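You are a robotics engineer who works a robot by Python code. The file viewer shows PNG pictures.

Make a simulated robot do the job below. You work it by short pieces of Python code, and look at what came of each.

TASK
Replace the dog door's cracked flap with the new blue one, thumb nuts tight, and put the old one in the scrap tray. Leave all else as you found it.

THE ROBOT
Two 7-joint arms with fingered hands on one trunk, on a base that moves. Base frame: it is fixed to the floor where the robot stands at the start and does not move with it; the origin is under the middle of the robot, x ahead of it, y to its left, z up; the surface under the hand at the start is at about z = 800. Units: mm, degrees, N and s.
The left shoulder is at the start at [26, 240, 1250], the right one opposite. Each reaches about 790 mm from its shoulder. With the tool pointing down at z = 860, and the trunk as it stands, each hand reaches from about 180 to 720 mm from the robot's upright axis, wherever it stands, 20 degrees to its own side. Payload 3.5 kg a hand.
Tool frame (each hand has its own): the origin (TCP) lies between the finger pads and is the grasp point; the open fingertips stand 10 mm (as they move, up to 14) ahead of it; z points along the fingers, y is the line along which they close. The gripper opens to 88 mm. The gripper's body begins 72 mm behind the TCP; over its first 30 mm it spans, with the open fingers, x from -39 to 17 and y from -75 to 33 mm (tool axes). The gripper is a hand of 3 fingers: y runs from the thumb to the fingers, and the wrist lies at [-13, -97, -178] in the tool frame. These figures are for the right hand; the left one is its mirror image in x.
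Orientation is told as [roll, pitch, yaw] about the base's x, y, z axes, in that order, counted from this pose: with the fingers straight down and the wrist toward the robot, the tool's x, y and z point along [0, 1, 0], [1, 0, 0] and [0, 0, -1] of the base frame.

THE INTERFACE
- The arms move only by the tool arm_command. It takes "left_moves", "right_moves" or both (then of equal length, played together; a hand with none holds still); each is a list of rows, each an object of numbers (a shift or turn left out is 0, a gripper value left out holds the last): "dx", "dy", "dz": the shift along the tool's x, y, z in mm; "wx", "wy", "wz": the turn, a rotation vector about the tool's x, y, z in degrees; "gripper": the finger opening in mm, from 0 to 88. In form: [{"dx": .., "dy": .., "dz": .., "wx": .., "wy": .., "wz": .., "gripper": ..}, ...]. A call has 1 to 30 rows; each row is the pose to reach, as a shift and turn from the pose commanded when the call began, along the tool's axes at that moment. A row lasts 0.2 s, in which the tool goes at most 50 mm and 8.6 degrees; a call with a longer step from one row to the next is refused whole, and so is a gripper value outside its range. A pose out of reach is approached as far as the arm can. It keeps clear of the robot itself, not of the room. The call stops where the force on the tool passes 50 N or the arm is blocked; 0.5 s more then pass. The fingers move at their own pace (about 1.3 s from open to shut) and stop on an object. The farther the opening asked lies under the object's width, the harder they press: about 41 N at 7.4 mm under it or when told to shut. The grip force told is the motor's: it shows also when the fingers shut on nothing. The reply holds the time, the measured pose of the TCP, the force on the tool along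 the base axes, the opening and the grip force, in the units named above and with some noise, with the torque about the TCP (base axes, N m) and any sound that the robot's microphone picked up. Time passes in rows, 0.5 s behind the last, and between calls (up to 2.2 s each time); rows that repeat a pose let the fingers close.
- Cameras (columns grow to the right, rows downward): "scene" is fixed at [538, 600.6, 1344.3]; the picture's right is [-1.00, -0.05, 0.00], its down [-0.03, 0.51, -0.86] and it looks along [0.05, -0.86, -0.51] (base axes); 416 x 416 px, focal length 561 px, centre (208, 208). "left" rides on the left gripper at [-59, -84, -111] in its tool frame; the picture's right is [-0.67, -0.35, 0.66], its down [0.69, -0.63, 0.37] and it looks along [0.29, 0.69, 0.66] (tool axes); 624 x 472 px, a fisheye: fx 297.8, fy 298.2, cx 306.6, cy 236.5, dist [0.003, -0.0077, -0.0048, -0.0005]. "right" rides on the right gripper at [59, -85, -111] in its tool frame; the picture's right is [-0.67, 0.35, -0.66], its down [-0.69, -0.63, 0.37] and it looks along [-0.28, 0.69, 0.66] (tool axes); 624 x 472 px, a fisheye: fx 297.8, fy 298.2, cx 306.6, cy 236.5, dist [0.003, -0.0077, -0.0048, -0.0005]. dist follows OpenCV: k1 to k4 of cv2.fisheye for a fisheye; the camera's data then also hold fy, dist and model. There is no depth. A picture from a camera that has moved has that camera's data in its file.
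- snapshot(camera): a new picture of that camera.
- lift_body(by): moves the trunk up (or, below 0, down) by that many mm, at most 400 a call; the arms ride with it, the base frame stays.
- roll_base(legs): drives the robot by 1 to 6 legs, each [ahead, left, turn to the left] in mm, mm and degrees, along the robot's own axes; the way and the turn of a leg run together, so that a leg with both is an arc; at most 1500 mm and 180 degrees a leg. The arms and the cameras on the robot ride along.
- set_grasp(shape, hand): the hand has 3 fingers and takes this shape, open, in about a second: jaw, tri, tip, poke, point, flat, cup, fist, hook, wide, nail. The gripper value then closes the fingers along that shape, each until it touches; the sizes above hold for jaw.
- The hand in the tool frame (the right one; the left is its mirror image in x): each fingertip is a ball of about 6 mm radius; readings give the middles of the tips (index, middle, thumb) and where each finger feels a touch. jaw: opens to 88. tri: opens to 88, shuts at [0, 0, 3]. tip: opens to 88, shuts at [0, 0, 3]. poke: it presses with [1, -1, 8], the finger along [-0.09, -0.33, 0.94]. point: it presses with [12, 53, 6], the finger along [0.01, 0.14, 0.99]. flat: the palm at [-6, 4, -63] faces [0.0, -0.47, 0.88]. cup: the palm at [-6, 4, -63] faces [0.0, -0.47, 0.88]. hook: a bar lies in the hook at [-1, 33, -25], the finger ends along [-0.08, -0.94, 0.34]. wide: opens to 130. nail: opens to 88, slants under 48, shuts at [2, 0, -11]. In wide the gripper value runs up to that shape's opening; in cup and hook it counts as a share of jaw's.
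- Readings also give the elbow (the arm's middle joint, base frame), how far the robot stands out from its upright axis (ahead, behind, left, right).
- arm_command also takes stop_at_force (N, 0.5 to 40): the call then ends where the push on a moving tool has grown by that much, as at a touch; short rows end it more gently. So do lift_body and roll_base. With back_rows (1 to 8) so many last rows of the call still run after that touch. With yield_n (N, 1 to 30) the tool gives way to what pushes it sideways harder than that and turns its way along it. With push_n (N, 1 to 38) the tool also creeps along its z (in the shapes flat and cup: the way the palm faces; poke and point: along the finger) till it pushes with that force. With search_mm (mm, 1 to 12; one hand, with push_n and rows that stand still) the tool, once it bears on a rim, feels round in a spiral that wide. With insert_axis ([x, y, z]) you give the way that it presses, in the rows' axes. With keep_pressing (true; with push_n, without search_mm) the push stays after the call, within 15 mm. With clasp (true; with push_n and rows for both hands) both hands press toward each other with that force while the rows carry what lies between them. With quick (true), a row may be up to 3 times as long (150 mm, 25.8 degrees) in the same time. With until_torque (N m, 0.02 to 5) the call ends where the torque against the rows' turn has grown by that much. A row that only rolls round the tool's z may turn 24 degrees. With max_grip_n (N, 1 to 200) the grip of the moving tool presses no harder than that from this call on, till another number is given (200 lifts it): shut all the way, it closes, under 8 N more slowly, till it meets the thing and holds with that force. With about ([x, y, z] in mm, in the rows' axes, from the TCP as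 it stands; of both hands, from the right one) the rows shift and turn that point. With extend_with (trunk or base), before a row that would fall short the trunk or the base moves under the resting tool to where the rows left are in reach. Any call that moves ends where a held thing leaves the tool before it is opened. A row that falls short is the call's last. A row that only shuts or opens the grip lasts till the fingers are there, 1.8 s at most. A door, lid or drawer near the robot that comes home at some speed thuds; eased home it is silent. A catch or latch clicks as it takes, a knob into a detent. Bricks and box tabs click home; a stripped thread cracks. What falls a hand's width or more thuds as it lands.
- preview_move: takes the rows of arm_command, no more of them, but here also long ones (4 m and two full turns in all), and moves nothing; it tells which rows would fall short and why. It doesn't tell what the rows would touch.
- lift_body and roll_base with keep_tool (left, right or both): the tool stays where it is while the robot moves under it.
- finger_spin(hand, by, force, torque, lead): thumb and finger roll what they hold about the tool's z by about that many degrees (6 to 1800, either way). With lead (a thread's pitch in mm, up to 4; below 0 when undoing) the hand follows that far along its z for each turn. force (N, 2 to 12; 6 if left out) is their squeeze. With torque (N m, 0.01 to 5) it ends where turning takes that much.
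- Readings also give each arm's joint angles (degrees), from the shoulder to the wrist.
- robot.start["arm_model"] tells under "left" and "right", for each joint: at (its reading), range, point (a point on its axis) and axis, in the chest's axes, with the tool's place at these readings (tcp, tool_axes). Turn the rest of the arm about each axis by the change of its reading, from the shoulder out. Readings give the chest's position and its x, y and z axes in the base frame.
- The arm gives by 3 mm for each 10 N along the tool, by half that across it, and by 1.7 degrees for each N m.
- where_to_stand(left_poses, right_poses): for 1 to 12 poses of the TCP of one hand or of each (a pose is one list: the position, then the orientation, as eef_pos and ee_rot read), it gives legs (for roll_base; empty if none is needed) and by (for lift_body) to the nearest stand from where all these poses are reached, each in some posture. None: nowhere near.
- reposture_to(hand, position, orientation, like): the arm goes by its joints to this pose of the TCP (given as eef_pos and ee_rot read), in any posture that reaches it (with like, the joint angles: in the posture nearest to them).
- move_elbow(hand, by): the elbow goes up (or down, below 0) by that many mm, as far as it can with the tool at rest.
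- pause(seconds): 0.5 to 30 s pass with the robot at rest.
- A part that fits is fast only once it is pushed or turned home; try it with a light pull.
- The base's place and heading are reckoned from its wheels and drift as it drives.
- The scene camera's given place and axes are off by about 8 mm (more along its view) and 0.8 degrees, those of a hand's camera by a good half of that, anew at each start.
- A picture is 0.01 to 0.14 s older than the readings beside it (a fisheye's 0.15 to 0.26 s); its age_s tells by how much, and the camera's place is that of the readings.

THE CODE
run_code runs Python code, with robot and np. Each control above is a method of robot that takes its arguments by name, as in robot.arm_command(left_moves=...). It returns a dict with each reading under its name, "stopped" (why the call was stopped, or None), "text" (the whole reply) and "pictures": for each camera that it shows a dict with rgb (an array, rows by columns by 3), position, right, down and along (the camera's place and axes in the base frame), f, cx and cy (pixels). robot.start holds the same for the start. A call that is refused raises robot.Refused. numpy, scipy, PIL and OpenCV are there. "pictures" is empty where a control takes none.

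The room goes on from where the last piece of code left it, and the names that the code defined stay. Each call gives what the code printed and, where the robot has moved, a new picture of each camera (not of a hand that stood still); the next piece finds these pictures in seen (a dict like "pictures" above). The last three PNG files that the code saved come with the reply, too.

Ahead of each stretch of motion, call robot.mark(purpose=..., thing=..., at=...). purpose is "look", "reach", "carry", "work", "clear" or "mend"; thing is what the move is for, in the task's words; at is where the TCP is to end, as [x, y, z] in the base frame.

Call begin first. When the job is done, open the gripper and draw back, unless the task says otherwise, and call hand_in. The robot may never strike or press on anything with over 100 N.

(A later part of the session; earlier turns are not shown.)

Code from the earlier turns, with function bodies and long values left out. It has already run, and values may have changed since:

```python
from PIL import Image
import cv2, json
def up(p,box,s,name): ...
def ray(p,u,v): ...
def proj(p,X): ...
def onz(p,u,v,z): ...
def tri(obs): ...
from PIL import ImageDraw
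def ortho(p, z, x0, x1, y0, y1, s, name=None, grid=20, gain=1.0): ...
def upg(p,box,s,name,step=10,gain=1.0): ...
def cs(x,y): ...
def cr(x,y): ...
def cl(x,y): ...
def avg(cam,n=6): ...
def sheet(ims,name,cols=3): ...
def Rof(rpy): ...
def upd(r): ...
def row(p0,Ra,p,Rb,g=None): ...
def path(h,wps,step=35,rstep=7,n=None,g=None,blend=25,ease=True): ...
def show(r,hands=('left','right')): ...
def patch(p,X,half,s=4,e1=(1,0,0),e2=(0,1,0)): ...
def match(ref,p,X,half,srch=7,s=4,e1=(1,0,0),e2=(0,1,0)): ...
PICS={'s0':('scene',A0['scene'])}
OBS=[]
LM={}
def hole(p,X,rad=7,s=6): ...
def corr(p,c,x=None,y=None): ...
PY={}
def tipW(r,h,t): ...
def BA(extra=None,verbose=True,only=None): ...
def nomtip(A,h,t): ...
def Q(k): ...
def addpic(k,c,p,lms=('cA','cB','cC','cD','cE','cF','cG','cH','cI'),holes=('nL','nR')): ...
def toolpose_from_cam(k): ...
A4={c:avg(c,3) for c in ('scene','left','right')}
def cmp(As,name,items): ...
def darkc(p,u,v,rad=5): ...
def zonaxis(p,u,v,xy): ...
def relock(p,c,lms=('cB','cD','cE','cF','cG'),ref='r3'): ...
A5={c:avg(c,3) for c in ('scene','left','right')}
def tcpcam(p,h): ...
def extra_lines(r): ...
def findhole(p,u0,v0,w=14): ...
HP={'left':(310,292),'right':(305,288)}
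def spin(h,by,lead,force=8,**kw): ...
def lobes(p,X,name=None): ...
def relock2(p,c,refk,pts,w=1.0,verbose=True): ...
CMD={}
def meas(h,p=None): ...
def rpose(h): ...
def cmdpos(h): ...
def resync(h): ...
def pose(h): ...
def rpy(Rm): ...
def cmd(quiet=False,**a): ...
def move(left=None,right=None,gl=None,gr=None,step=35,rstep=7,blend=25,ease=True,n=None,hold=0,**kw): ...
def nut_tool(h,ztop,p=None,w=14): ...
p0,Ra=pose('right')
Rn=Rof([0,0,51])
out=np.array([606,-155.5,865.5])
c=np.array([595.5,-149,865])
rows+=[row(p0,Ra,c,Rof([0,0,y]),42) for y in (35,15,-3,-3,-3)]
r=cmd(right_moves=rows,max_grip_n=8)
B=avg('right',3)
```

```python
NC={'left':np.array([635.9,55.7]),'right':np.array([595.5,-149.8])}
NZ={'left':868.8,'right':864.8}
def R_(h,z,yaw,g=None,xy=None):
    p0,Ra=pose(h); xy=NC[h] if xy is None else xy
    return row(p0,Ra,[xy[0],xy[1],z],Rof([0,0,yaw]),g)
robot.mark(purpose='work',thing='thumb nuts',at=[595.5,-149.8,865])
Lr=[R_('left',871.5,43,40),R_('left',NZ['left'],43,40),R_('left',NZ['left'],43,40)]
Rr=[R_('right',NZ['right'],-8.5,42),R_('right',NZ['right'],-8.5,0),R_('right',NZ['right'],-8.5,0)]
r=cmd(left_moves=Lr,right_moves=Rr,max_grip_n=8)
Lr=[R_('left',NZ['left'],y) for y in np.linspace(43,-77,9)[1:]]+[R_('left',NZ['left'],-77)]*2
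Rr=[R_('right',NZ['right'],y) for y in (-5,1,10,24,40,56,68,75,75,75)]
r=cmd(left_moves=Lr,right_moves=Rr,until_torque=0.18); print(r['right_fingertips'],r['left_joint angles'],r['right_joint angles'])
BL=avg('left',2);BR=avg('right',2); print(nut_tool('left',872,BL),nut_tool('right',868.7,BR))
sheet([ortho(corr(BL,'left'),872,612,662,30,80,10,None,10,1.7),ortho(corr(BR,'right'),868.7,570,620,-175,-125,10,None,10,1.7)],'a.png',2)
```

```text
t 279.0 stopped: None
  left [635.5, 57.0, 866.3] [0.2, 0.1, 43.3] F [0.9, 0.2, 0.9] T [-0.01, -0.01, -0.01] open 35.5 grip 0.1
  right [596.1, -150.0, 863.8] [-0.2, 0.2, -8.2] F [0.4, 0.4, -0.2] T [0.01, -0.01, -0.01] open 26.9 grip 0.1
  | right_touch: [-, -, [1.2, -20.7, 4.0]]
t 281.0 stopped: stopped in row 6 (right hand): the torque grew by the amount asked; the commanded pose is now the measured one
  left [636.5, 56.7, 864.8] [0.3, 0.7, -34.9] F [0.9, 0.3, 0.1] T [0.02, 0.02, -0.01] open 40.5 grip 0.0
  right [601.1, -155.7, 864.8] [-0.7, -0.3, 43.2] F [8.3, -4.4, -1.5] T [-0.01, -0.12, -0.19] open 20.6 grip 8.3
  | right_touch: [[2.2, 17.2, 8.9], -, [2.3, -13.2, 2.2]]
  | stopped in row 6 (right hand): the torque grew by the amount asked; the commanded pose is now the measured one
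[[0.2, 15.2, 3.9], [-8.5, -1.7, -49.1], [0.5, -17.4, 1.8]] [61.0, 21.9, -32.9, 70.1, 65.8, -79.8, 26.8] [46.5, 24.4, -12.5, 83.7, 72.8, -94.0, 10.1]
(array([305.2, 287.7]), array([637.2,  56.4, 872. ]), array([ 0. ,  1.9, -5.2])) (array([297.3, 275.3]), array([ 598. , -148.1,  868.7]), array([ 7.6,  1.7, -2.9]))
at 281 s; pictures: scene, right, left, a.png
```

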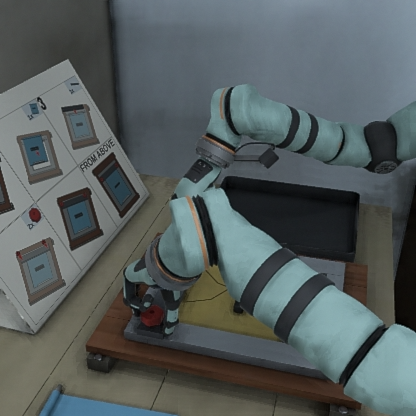

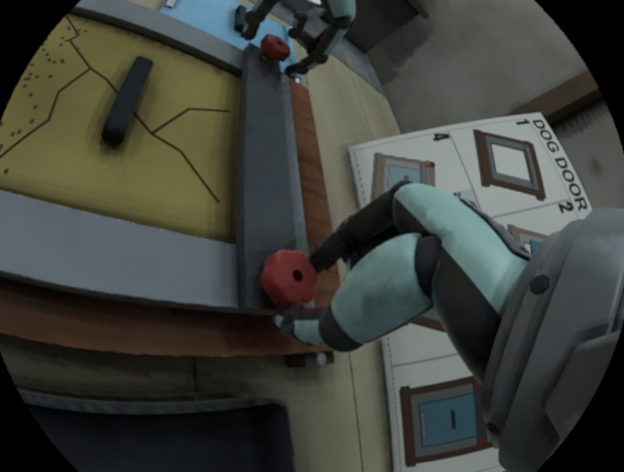

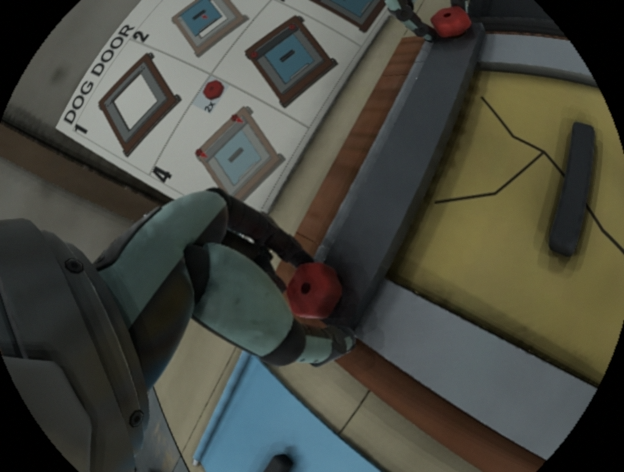

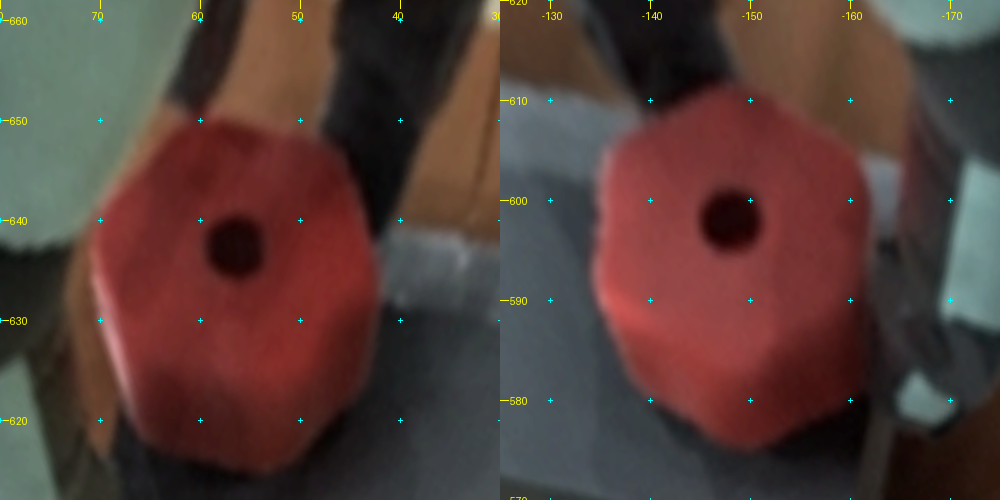

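```python
robot.mark(purpose='mend',thing='thumb nuts',at=[595.5,-149.8,865])
pr,Rr_=pose('right'); pl,Rl_=pose('left'); print(pr,rpy(Rr_),pl,rpy(Rl_))
Rr=[dict(gripper=46),dict(gripper=46),R_('right',865,40,46,xy=(pr[:2]+NC['right'])/2),R_('right',NZ['right'],34,46)]+[R_('right',NZ['right'],y,46) for y in (22,8,-6,-20,-30,-34,-34)]+[R_('right',NZ['right'],-34,36)]
Lr=[dict(gripper=46),dict(gripper=46),R_('left',867,-36,46),R_('left',NZ['left'],-38,46)]+[R_('left',NZ['left'],y,46) for y in (-44,-51,-58,-65,-70,-72,-72)]+[R_('left',NZ['left'],-72,36)]
r=cmd(left_moves=Lr,right_moves=Rr); print(r['left_joint angles'],r['right_joint angles'])
def look2(zl,zr,name='a.png'):
    BL=avg('left',2);BR=avg('right',2); print('L',nut_tool('left',zl,BL),'R',nut_tool('right',zr,BR))
    sheet([ortho(corr(BL,'left'),zl,612,662,30,80,10,None,10,1.7),ortho(corr(BR,'right'),zr,570,620,-175,-125,10,None,10,1.7)],name,2); return BL,BR
_=look2(872,868.7)
```

```text
[ 598.87761054 -152.7584657   866.50965426] [-0.72860104 -0.28183124 43.21354402] [635.46984284  57.34025154 866.20526774] [  0.24553468   0.72628383 -34.95693205]
t 286.1 stopped: None
  left [636.8, 55.3, 869.8] [0.4, -0.5, -72.1] F [-0.14, -0.14, 0.17] T [-0.02, -0.02, 0.03] open 36.9 grip 0.1
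  right [595.0, -150.4, 865.2] [0.0, 0.2, -33.6] F [0.07, 0.02, 0.07] T [-0.02, -0.01, 0.01] open 36.3 grip 0.0
[68.4, 18.7, -27.5, 48.6, 93.5, -85.5, -24.6] [48.5, 11.5, -19.5, 86.2, 36.5, -124.9, 101.9]
L (array([308.8, 291.8]), array([636.5,  54.4, 872. ]), array([ 0.7,  0.7, -2.4])) R (array([310.2, 290.1]), array([ 592.8, -151.3,  868.7]), array([-1.6, -1. , -4.5]))
at 286 s; pictures: scene, right, left, a.png
```

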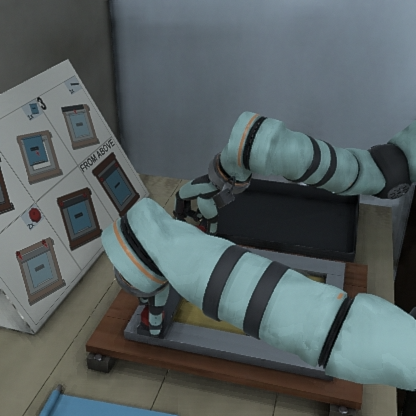

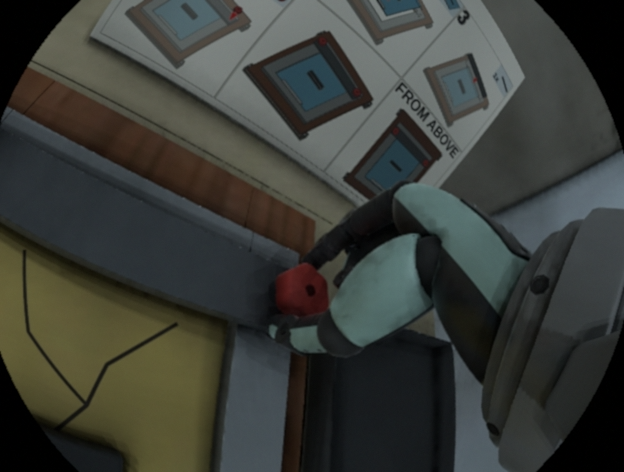

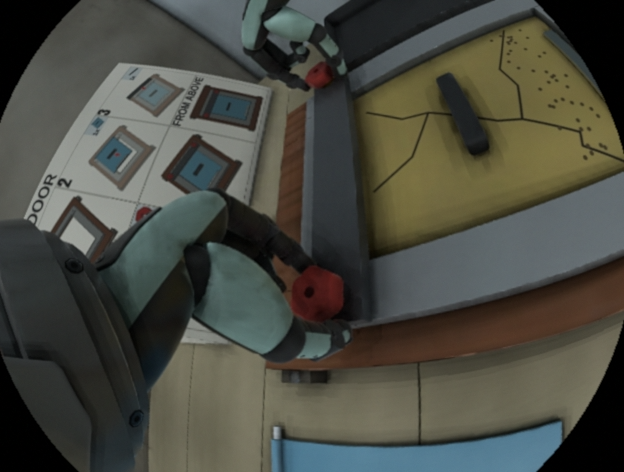

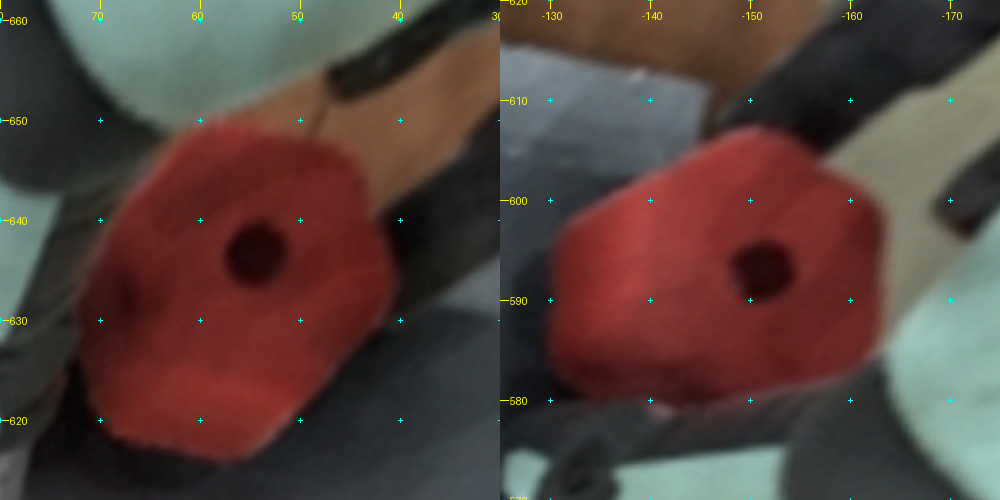

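```python
KEEP={'l4':('left',_[0]),'r4':('right',_[1]),'r5':('right',BR),'l5':('left',BL)}
Y0={'left':-72,'right':-34}
def ramp(a,b,n):
    s=np.arange(1,n+1)/n; s=0.7*s+0.3*(3*s*s-2*s**3); return a+(b-a)*s
def stroke(hs,ang=120,dz=0.33,pull=0.0,n=19,quiet=False,grip=8):
    a={}
    for h in hs:
        z=NZ[h]; y0=Y0[h]
        rows=[R_(h,z,y0,0)]*3
        rows+=[R_(h,z+(dz+pull)*(y-y0)/ang,y) for y in ramp(y0,y0+ang,n)]
        rows+=[rows[-1]]*2
        a[h+'_moves']=rows; NZ[h]+=dz
    return cmd(quiet=quiet,max_grip_n=grip,**a)
def windback(hs,ang=120,quiet=True):
    a={}
    for h in hs:
        z=NZ[h]; y0=Y0[h]; zc=pose(h)[0][2]
        rows=[R_(h,zc,y0+ang,44)]*2+([R_(h,z,y0+ang,44)] )+[R_(h,z,y,44) for y in ramp(y0+ang,y0,8)]+[R_(h,z,y0,36)]
        a[h+'_moves']=rows
    return cmd(quiet=quiet,**a)
robot.mark(purpose='work',thing='thumb nuts',at=[595.5,-149.8,865])
r=stroke(['left','right']); print(r['left_fingertips'],r['right_fingertips'])
_=look2(872.3,869); KEEP['l6']=('left',_[0]); KEEP['r6']=('right',_[1])
```

```text
t 290.7 stopped: stopped in row 17 (right hand): the held thing left the tool; the commanded pose is now the measured one
  left [636.2, 55.6, 869.6] [-0.2, -0.1, 8.3] F [-2.0, 2.5, -0.3] T [0.01, 0.0, -0.07] open 25.8 grip 8.3
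  right [600.8, -155.9, 865.6] [-0.7, 0.1, 45.4] F [8.0, -4.7, -0.4] T [-0.01, -0.1, -0.14] open 22.7 grip 8.0
  | left_touch: [[-0.5, 12.8, 2.6], -, [-0.1, -14.6, 2.4]]
  | right_touch: [[2.6, 19.2, 9.7], -, [1.9, -13.3, 2.4]]
  | stopped in row 17 (right hand): the held thing left the tool; the commanded pose is now the measured one
[[-0.2, 17.5, 3.1], [7.2, -2.5, -49.4], [-0.5, -20.5, 3.0]] [[0.0, 17.1, 3.2], [-6.8, -1.9, -49.1], [0.1, -17.0, 1.7]]
L (array([309.1, 292.7]), array([636.1,  56. , 872.3]), array([ 0.3, -0.5, -3.3])) R (array([298.4, 274.6]), array([ 595. , -146.4,  869. ]), array([ 7.9,  1.3, -4.3]))
at 292 s; pictures: scene, right, left, a.png
```

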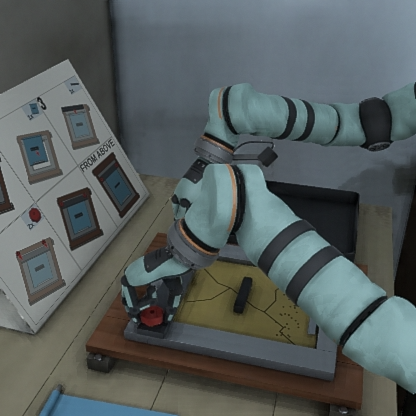

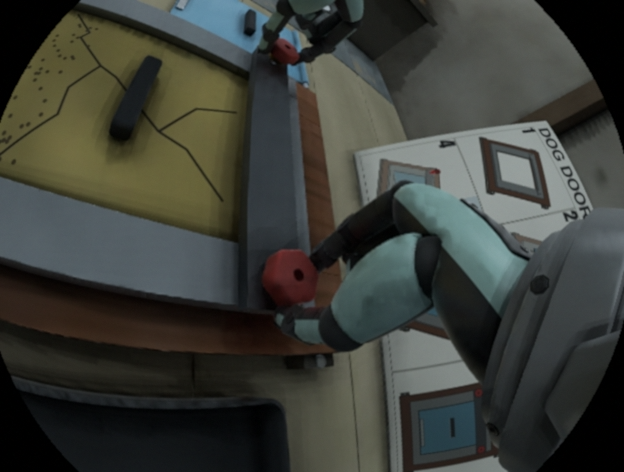

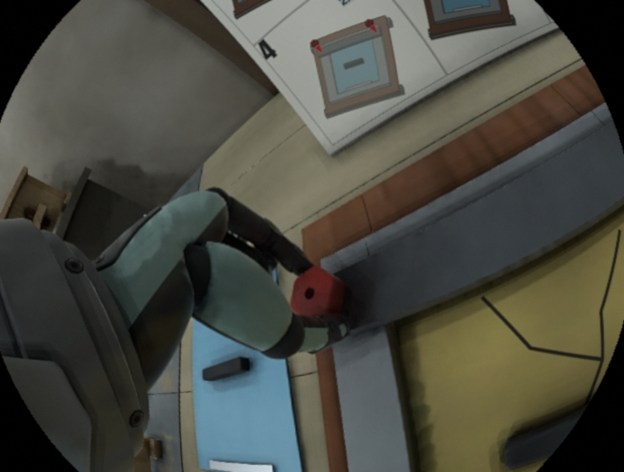

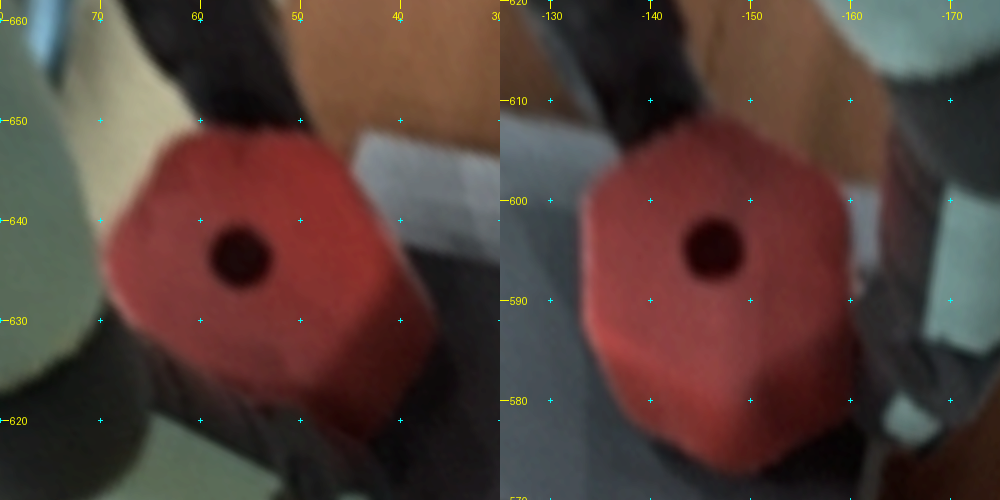

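```python
KEEP['l7']=('left',A4['left']); KEEP['l8']=('left',A5['left'])
for k,(c,p) in KEEP.items():
    if k in PICS: continue
    addpic(k,c,p,holes=())
    if c=='right':
        OBS.append((k,'nR2',*findhole(p,*HP[c],w=16)))
LM['nR2']=LM['nR']+[0,0,.2]
for k in ('l4','l5','l6'): OBS.append((k,'nL2',*findhole(PICS[k][1],*HP['left'])))
LM['nL2']=LM['nL']+[0,0,3.6]
o=BA(only=['nL','nR','nL2','nR2','cA','cJ'])
for k in PICS: print(k,PY[k].round(2))
```

```text
l4 ['cA', 'cB', 'cC', 'cD', 'cE', 'cF', 'cG', 'cH', 'cI']
r4 ['cB', 'cF', 'cG']
r5 ['cA', 'cB', 'cC', 'cD', 'cE', 'cF', 'cG', 'cH', 'cI']
l5 ['cB', 'cD', 'cE', 'cF', 'cG']
l6 ['cD', 'cE']
r6 ['cA', 'cB', 'cC', 'cD', 'cE', 'cF', 'cG', 'cH', 'cI']
l7 ['cD', 'cE']
l8 []
rms px 0.23596821345985128
scene [ 2.98 -3.05 -3.79  0.2  -0.05 -0.65]
left [ 0.56 -0.23 -2.76  0.07  0.3  -0.02]
right [-3.14  0.33 -1.5  -0.34 -0.03  0.31]
cA [488.7   1.4 834.1] [0.6 0.6 2.1]
cJ [540.3 160.7 798.9] [0.8 0.9 2.3]
nL [634.9  55.6 868.8] [0.6 0.6 2.2]
nR [ 592.9 -147.9  868.8] [0.7 0.7 2.2]
nR2 [ 593.1 -148.1  869.4] [0.7 0.7 2.2]
nL2 [635.2  55.8 872.2] [0.6 0.6 2.2]
s0 [-0.07 -0.02  0.08 -0.01  0.02  0.01]
l0 [ 0.04  0.56  0.09 -0.01 -0.05 -0.04]
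r0 [-0.67 -0.48  0.01 -0.03  0.01 -0.04]
l1 [-0.06  0.   -0.92  0.05  0.01  0.03]
r1 [ 0.33  0.18 -1.53 -0.02  0.02 -0.06]
l2 [ 1.4  -0.03 -0.98  0.05 -0.04  0.02]
r2 [ 2.74  0.62 -0.56 -0.02 -0.02 -0.  ]
l3 [-1.03  0.03  1.1  -0.06  0.04  0.03]
r3 [-0.22 -0.35  0.82  0.05 -0.02 -0.02]
l4 [-0.38  0.14 -0.    0.04  0.02 -0.05]
r4 [ 0.85  0.85  0.66  0.02 -0.03 -0.01]
r5 [-1.45 -0.05 -0.11  0.    0.06  0.07]
l5 [-0.55 -0.83 -0.05 -0.05  0.02 -0.02]
l6 [ 0.05  0.05  0.3  -0.01 -0.01  0.03]
r6 [ 0.41 -1.4   0.27 -0.04 -0.01  0.02]
l7 [-0.19  0.46  0.47  0.02  0.01 -0.  ]
l8 [-0.  0.  0.  0.  0. -0.]
at 292 s; pictures: none, as the robot has not moved
```

```python
NC={'left':np.array([634.8,55.8]),'right':np.array([592.7,-148.0])}
robot.mark(purpose='mend',thing='right thumb nut',at=[592.7,-148,866])
CMD['right']=None; CMD['left']=None
pr,_R=pose('right'); print(pr)
r=cmd(right_moves=[dict(gripper=50)]*2+[R_('right',872,42,50,xy=(pr[:2]+NC['right'])/2),R_('right',880,35,60),R_('right',885,27,70),R_('right',886,10,80),R_('right',886,-10,88)][:4]+[R_('right',885,y,80) for y in (19,11,3,-5)])
r=upd(robot.set_grasp(shape='jaw',hand='right')); print(r['right_fingertips'])
r=move(right=[([*NC['right'],880],[0,0,-24]),([*NC['right'],865.5],[0,0,-28])],gr=42,step=8,rstep=7,blend=5,hold=1); print(r['right_fingertips'])
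NZ['right']=865.5; Y0['right']=-28
B=avg('right',2); print(nut_tool('right',869.4,B))
```

```text
[ 598.07462675 -152.88282105  866.03945687]
t 296.7 stopped: None
  right [592.9, -146.8, 883.9] [0.6, 0.2, -5.0] F [-0.4, -0.6, 0.3] T [0.01, -0.02, 0.01] open 78.8 grip 0.0
  | left_touch: [[-0.4, 14.5, 3.5], -, [-0.1, -15.7, 2.2]]
[[4.0, 46.5, 2.7], [-8.8, 45.3, 4.8], [0.0, -49.6, 0.6]]
t 299.7 stopped: None
  right [592.7, -149.0, 864.5] [0.1, 0.6, -27.9] F [0.0, -0.2, 0.3] T [0.01, 0.0, 0.01] open 41.9 grip 0.1
  | left_touch: [[-1.1, 14.5, 3.3], -, [0.1, -15.5, 1.8]]
[[5.7, 27.4, 2.3], [-9.4, 27.2, 2.7], [-0.4, -26.7, 3.1]]
(array([312.7, 285. ]), array([ 593.3, -149.5,  869.4]), array([-0.6,  1.4, -3.8]))
at 300 s; pictures: scene, right
```

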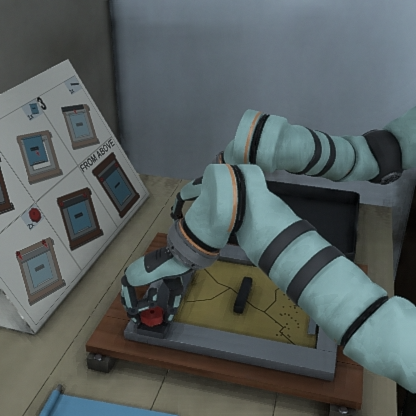

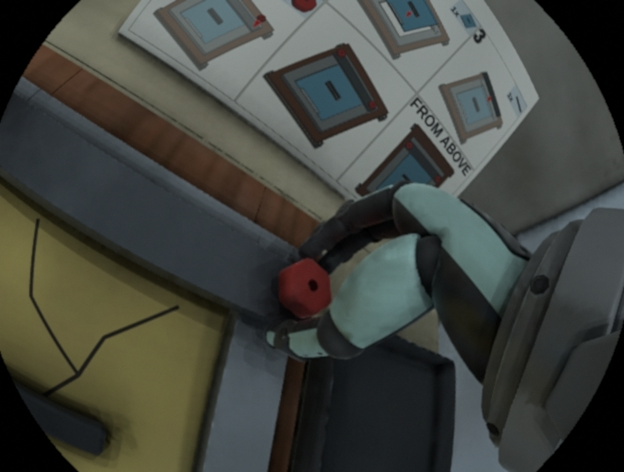

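```python
robot.mark(purpose='work',thing='thumb nuts',at=[592.7,-148,866])
pl=pose('left')[0]; print(pl)
ys=ramp(-28,92,20)
Rr=[R_('right',NZ['right'],-28,0)]*4+[R_('right',NZ['right']+.33*(y+28)/120,y) for y in ys]; Rr+=[Rr[-1]]*2
Lr=[R_('left',NZ['left'],8.3)]*4+[R_('left',NZ['left'],max(8.3,y-44)) for y in ys]; Lr+=[Lr[-1]]*2
r=cmd(left_moves=Lr,right_moves=Rr,max_grip_n=9); NZ['right']+=.33; print(r['left_fingertips'],r['right_fingertips'],r['right_joint angles'])
_=look2(872.5,869.7)
```

```text
[636.57965324  56.75847344 870.2101632 ]
t 303.5 stopped: stopped in row 17 (right hand): the held thing left the tool; the commanded pose is now the measured one
  left [634.6, 55.8, 868.3] [-0.1, 0.0, 8.2] F [0.5, 1.1, 1.3] T [-0.01, 0.01, -0.01] open 24.8 grip 8.6
  right [599.5, -153.9, 865.7] [-0.5, -0.3, 41.4] F [7.3, -6.5, -1.6] T [-0.04, -0.13, -0.24] open 23.1 grip 8.9
  | left_touch: [[-0.8, 14.4, 2.9], -, [1.6, -13.8, 2.2]]
  | right_touch: [[4.9, 23.6, 10.8], -, [1.2, -12.8, 2.7]]
  | stopped in row 17 (right hand): the held thing left the tool; the commanded pose is now the measured one
[[0.0, 18.0, 3.1], [7.2, -1.8, -48.2], [0.4, -18.5, 1.0]] [[1.6, 21.6, 4.2], [-9.4, 17.0, 2.4], [-1.0, -16.8, 2.2]] [50.3, 36.5, -28.5, 85.1, 78.1, -80.9, 16.5]
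L (array([306.8, 290.9]), array([633.9,  54.4, 872.5]), array([ 0.4, -0.2, -3.8])) R (array([299.8, 275.6]), array([ 593.8, -148. ,  869.7]), array([ 8.1,  0.5, -3.4]))
at 304 s; pictures: scene, right, a.png
```

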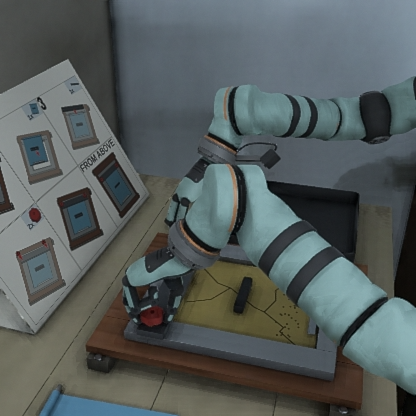

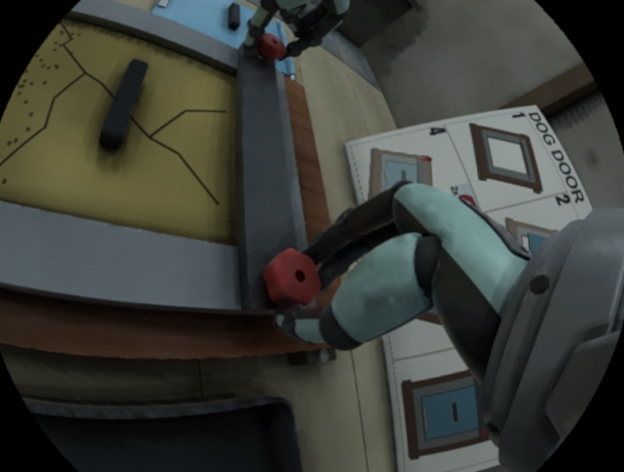

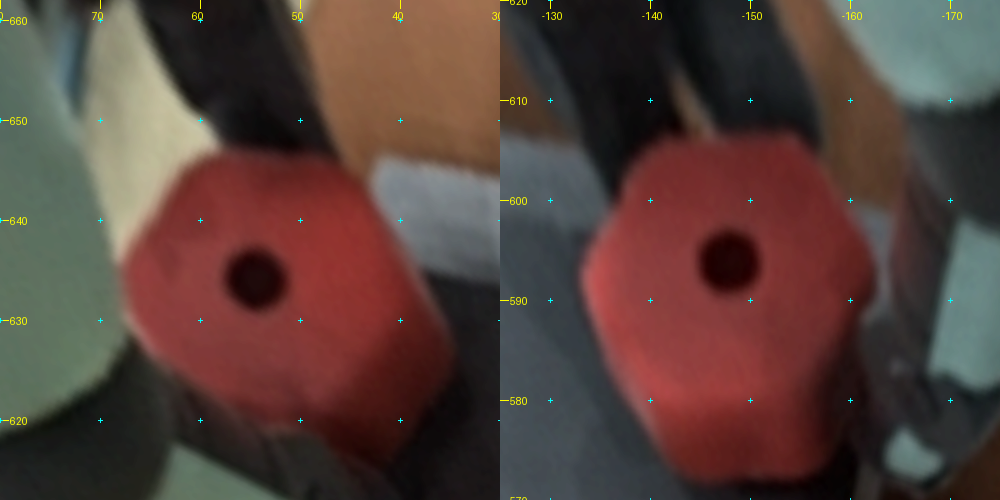

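```python
th=np.arctan2(*( (LM['nL']-LM['nR'])[[0,1]] )); DY=-np.degrees(th); print('door yaw',DY,'stud spacing',np.linalg.norm((LM['nL']-LM['nR'])[:2]))
DC=(LM['nL']+LM['nR'])[:2]/2; U=np.array([np.cos(th),-np.sin(th),0]); V=np.array([np.sin(th),np.cos(th),0])
def D(u,v,z): return np.array([DC[0],DC[1],0])+u*U+v*V+np.array([0,0,z])
def toD(X): d=np.array(X)-np.array([DC[0],DC[1],0]); return np.array([d@U,d@V,X[2]]).round(1)
def dortho(p,z,u0,u1,v0,v1,s,grid=10,gain=1.6,org=None,yaw=None,label=None):
    if org is None: O=np.array([DC[0],DC[1],0]); Uu,Vv=U,V
    else:
        O=np.array([org[0],org[1],0.]); a=np.radians(yaw); Uu=np.array([np.cos(a),np.sin(a),0]); Vv=np.array([-np.sin(a),np.cos(a),0])
    H=int((u1-u0)*s); W=int((v1-v0)*s)
    us=u1-(np.arange(H)+.5)/s; vs=v1-(np.arange(W)+.5)/s
    X=O+us[:,None,None]*Uu+vs[None,:,None]*Vv+np.array([0,0,z])
    uv=proj(p,X).astype(np.float32); im=cv2.remap(p['rgb'],uv[...,0],uv[...,1],cv2.INTER_CUBIC)
    I=Image.fromarray(np.clip(im.astype(float)*gain,0,255).astype(np.uint8)); d=ImageDraw.Draw(I)
    for x in range(int(np.ceil(u0/grid))*grid,int(u1)+1,grid):
        r_=(u1-x)*s; d.line([(0,r_),(8,r_)],fill=(255,255,0)); d.text((10,r_-5),str(x),fill=(255,255,0))
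        for y in range(int(np.ceil(v0/grid))*grid,int(v1)+1,grid):
            c=(v1-y)*s; d.line([(c-2,r_),(c+2,r_)],fill=(0,255,255)); d.line([(c,r_-2),(c,r_+2)],fill=(0,255,255))
    for y in range(int(np.ceil(v0/grid))*grid,int(v1)+1,grid):
        c=(v1-y)*s; d.line([(c,0),(c,8)],fill=(255,255,0)); d.text((c-8,10),str(y),fill=(255,255,0))
    if label: d.text((30,H-15),label,fill='white')
    return I
sheet([dortho(Q(k),853,-40,40,-135,135,5,10,2.0,label=k) for k in ('l1','r6','l4','r3')],'a.png',1)
sheet([dortho(Q(k),853,-40,40,-135,135,5,10,2.0,label=k) for k in ('s0','l0','l8','r4')],'b.png',1)
```

```text
door yaw -11.638833543823521 stud spacing 207.7792989321461
at 304 s; pictures: a.png, b.png
```

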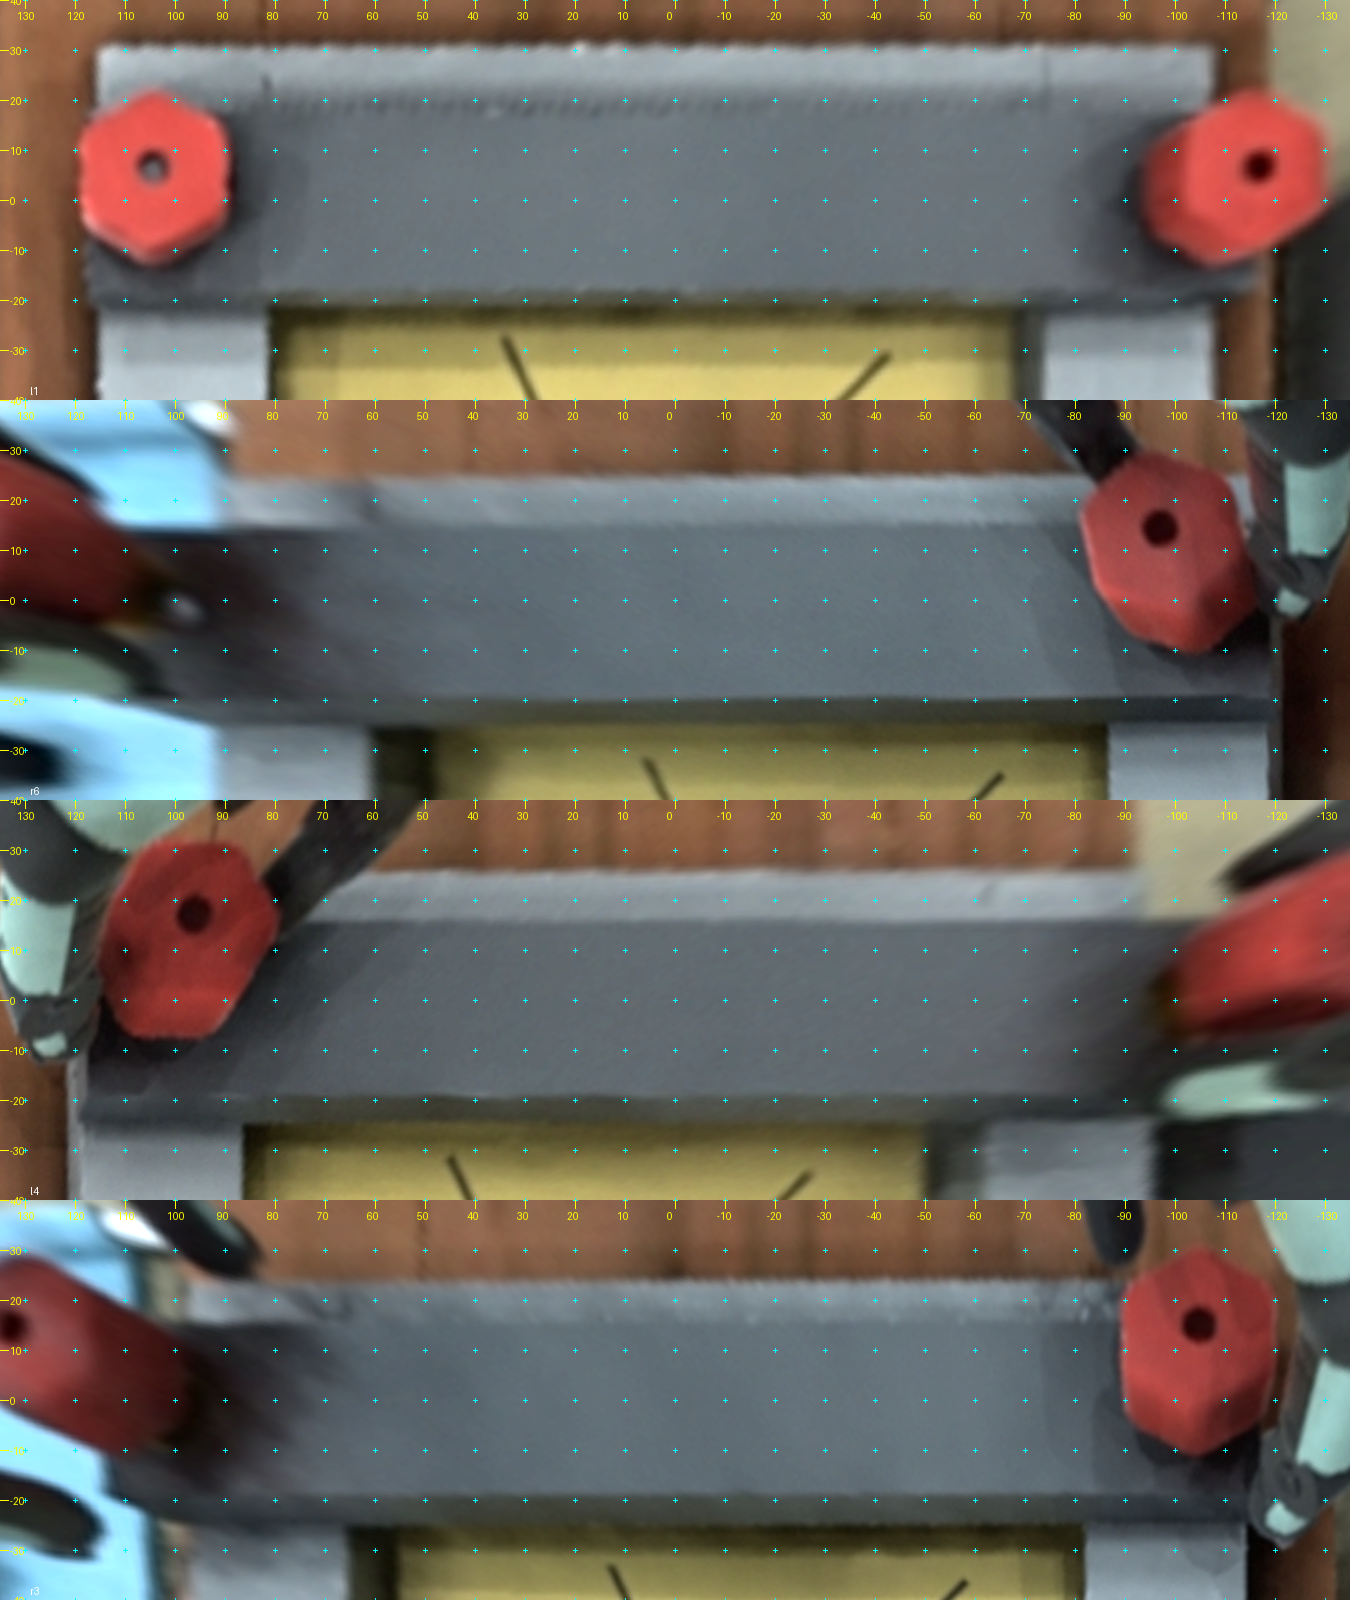

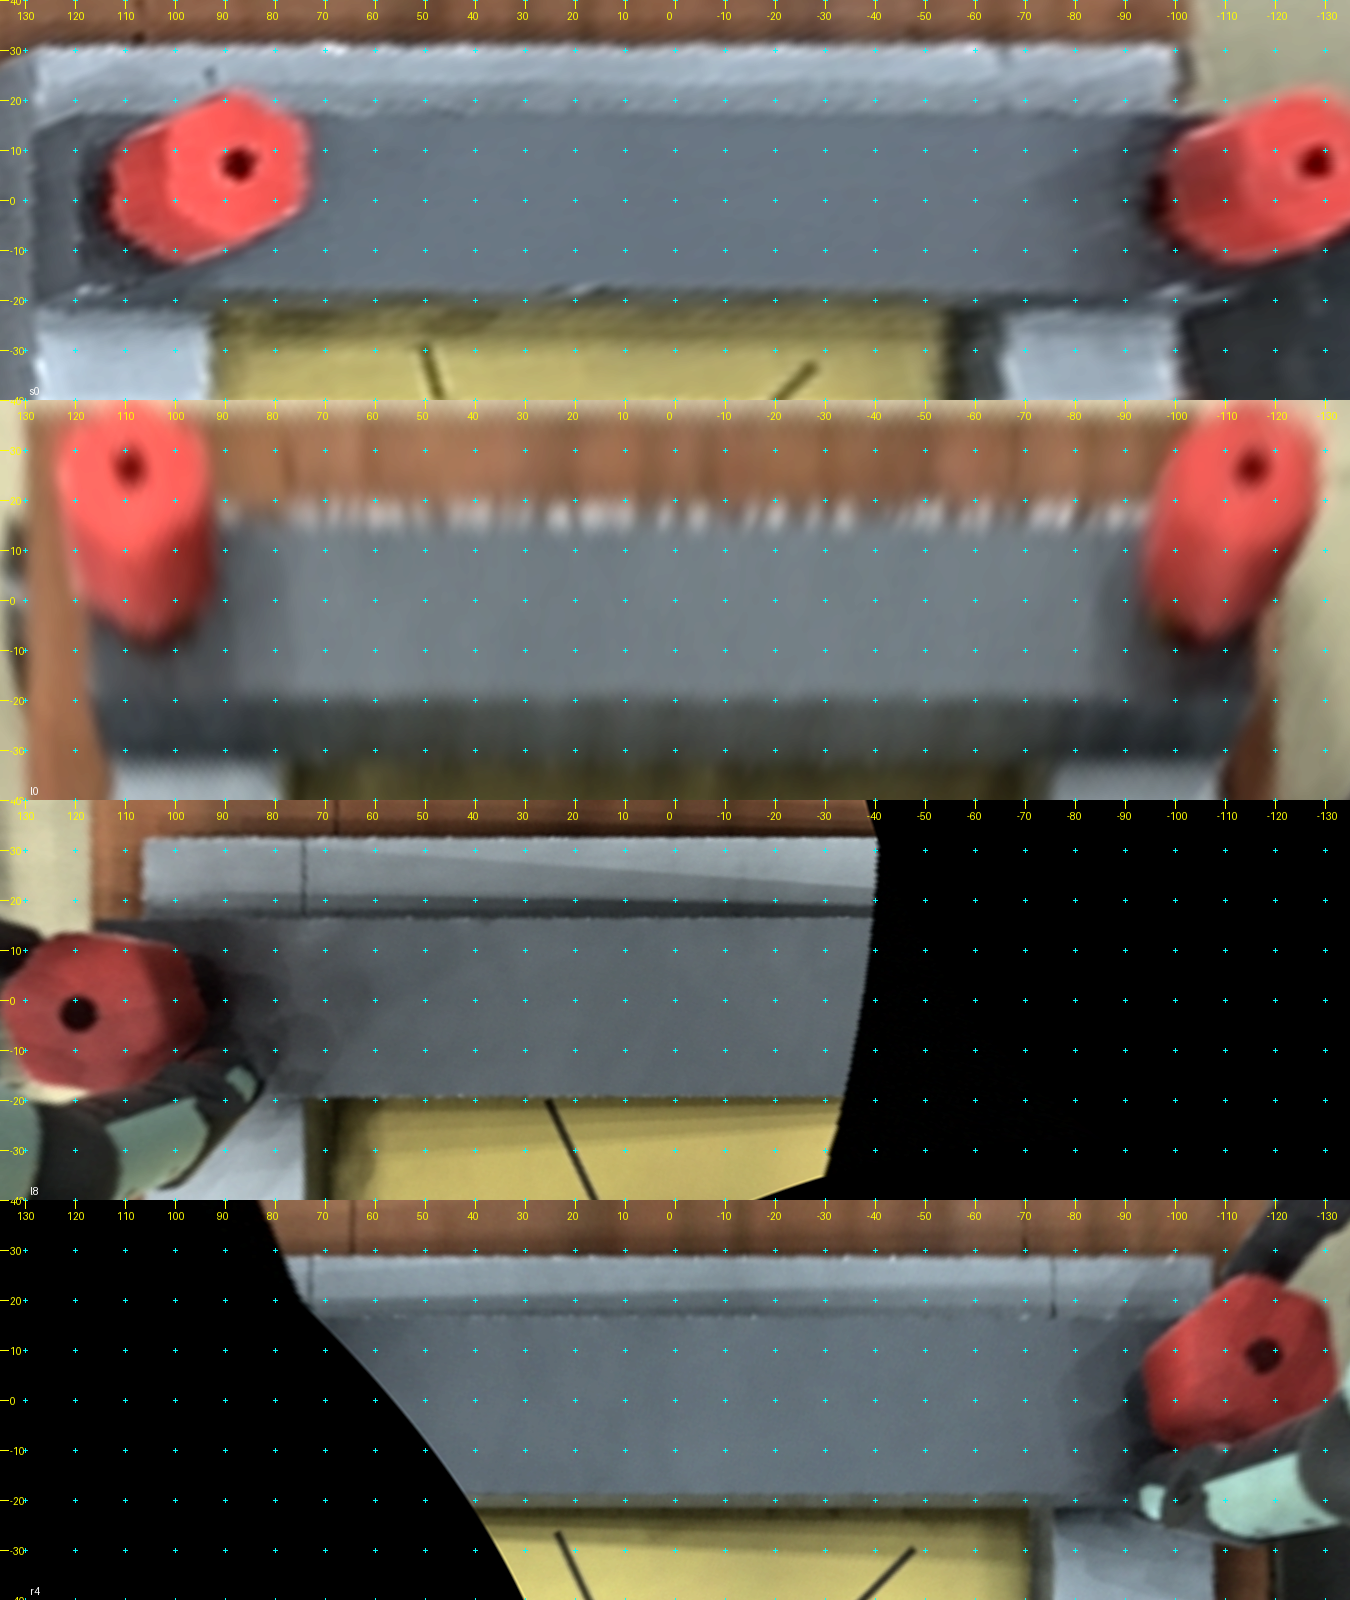

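```python
robot.mark(purpose='mend',thing='thumb nuts',at=[592.7,-148,869.5])
CMD['right']=None; CMD['left']=None
pr,_R=pose('right'); NZ['right']=869.5; NZ['left']=872.3
Rr=[dict(gripper=46)]*2+[R_('right',868,40,46,xy=(pr[:2]+NC['right'])/2),R_('right',NZ['right'],36,46)]+[R_('right',NZ['right'],y,46) for y in (28,19,10,4,2)]+[R_('right',NZ['right'],2,37)]
Lr=[dict(gripper=44)]*2+[R_('left',871,5,44),R_('left',NZ['left'],-2,44)]+[R_('left',NZ['left'],y,44) for y in (-14,-27,-40,-49,-52)]+[R_('left',NZ['left'],-52,36)]
r=cmd(left_moves=Lr,right_moves=Rr)
def stroke(Y,pull=None,n=None,quiet=False,grip=9,sgn=1):
    a={}; n=n or int(np.ceil(max(abs(b-a_) for a_,b in Y.values())/6.2))
    for h,(y0,y1) in Y.items():
        z=NZ[h]; dz=(y1-y0)/360; pl=(pull or {}).get(h,0)
        rows=[R_(h,z,y0,0)]*3
        rows+=[R_(h,z+(dz+pl)*(y-y0)/(y1-y0),y) for y in ramp(y0,y1,n)]
        rows+=[rows[-1]]*2
        a[h+'_moves']=rows; NZ[h]+=dz; TURN[h]+=y1-y0
    return cmd(quiet=quiet,max_grip_n=grip,**a)
TURN={'left':1192+78+80,'right':165}
robot.mark(purpose='work',thing='thumb nuts',at=[592.7,-148,869.5])
r=stroke({'left':(-52,48),'right':(2,86)}); print(r['left_fingertips'],r['right_fingertips'],r['right_joint angles'])
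_=look2(872.8,869.9)
```

```text
t 310.6 stopped: None
  left [635.6, 55.1, 872.7] [0.1, 0.0, -52.1] F [-0.5, -0.1, -0.4] T [0.0, 0.0, -0.03] open 35.7 grip 0.1
  right [591.5, -148.5, 869.5] [0.2, 0.6, 2.6] F [0.1, 0.8, 0.3] T [0.0, 0.01, 0.02] open 36.7 grip 0.0
t 316.1 stopped: None
  left [635.5, 55.1, 872.5] [0.2, -0.1, 48.3] F [3.53, 0.66, 1.34] T [0.03, -0.02, 0.01] open 22.9 grip 9.0
  right [592.3, -147.9, 869.3] [0.6, -0.1, 86.4] F [-2.22, -1.02, 0.33] T [-0.02, 0.03, -0.07] open 23.2 grip 8.6
  | left_touch: [[-0.1, 13.7, 3.3], -, [-0.5, -14.2, 2.2]]
  | right_touch: [[3.9, 13.1, 2.8], [-6.6, 12.9, 3.6], [-0.3, -14.4, 0.9]]
[[0.2, 18.4, 3.2], [6.5, -1.8, -50.3], [-0.4, -17.8, 1.9]] [[5.4, 17.0, 3.4], [-9.4, 17.1, 3.1], [0.4, -19.0, 2.3]] [61.2, 31.9, -28.4, 59.9, 112.6, -99.7, -32.8]
L (array([311.8, 293.7]), array([633.8,  54.9, 872.8]), array([ 1.1, -0.1,  1. ])) R (array([307.9, 288. ]), array([ 593.8, -149. ,  869.9]), array([-0.3, -0.1, -1.3]))
at 316 s; pictures: scene, right, left, a.png
```

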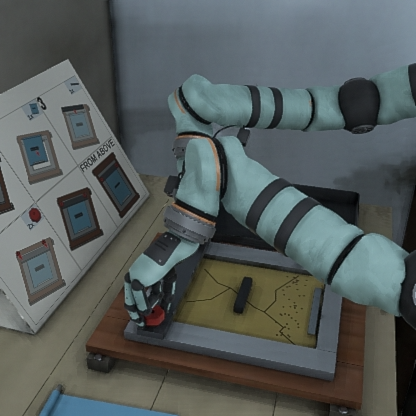

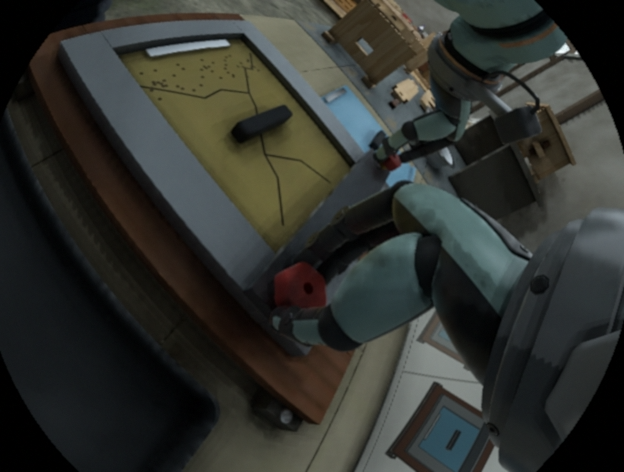

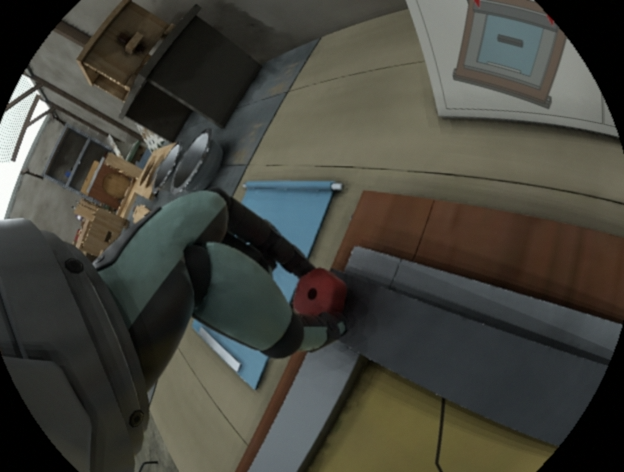

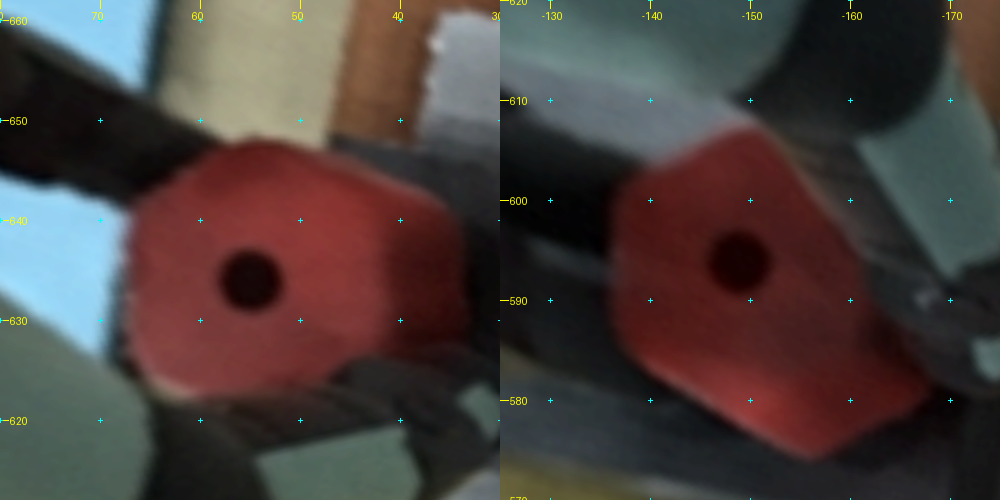

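```python
YR={'left':(-72,48),'right':(-34,86)}
def windback(hs,Y=None,quiet=True):
    a={}; Y=Y or YR
    for h in hs:
        z=NZ[h]; y0=Y[h][0]; pc,Rc=pose(h); y1=rpy(Rc)[2]
        rows=[R_(h,pc[2],y1,44)]*1+[R_(h,z,y1,44)]+[R_(h,z,y,44) for y in ramp(y1,y0,9)]+[R_(h,z,y0,36)]
        a[h+'_moves']=rows
    return cmd(quiet=quiet,**a)
def cyc(hs,pull,n):
    for i in range(n):
        r=windback(hs)
        if r['stopped']: print('wind',r['stopped']); return r
        r=stroke({h:YR[h] for h in hs},pull=pull,quiet=True); bad=bool(r['stopped']); s=f"t{r['time_s']} {r['stopped']}"
        for h in hs:
            F=r[h+'_mean force']; uv=findhole(avg(h,1),*HP[h])
            s+=f"\n   {h} turns {TURN[h]/360:.2f} pos {r[h+'_eef_pos']} F {F} Tz {r[h+'_wrist_torque'][2]} open {r[h+'_opening']} hole {np.round(uv,1)}"
            if pull.get(h) and F[2]>-1.2: bad=True
            if np.hypot(*F[:2])>9: bad=True
        print(s)
        if bad: break
    return r
TURN['left']+=0
r=cyc(['left','right'],{'left':3.0},3)
_=look2(873.8,870.9)
```

```text
t327.3 None
   left turns 4.36 pos [635.3, 55.9, 876.3] F [-0.03, 0.14, -0.17] Tz 0.02 open 24.6 hole [311.5 293.2]
   right turns 1.02 pos [592.7, -148.9, 869.1] F [-2.33, -1.17, 0.5] Tz -0.04 open 22.6 hole [307.3 287.5]
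L (array([311.4, 293.2]), array([633.7,  59. , 873.8]), array([2.5, 2. , 3.3])) R (array([307.3, 287.6]), array([ 592.9, -148.6,  870.9]), array([-0. ,  0.1, -0.9]))
at 327 s; pictures: scene, left, a.png
```

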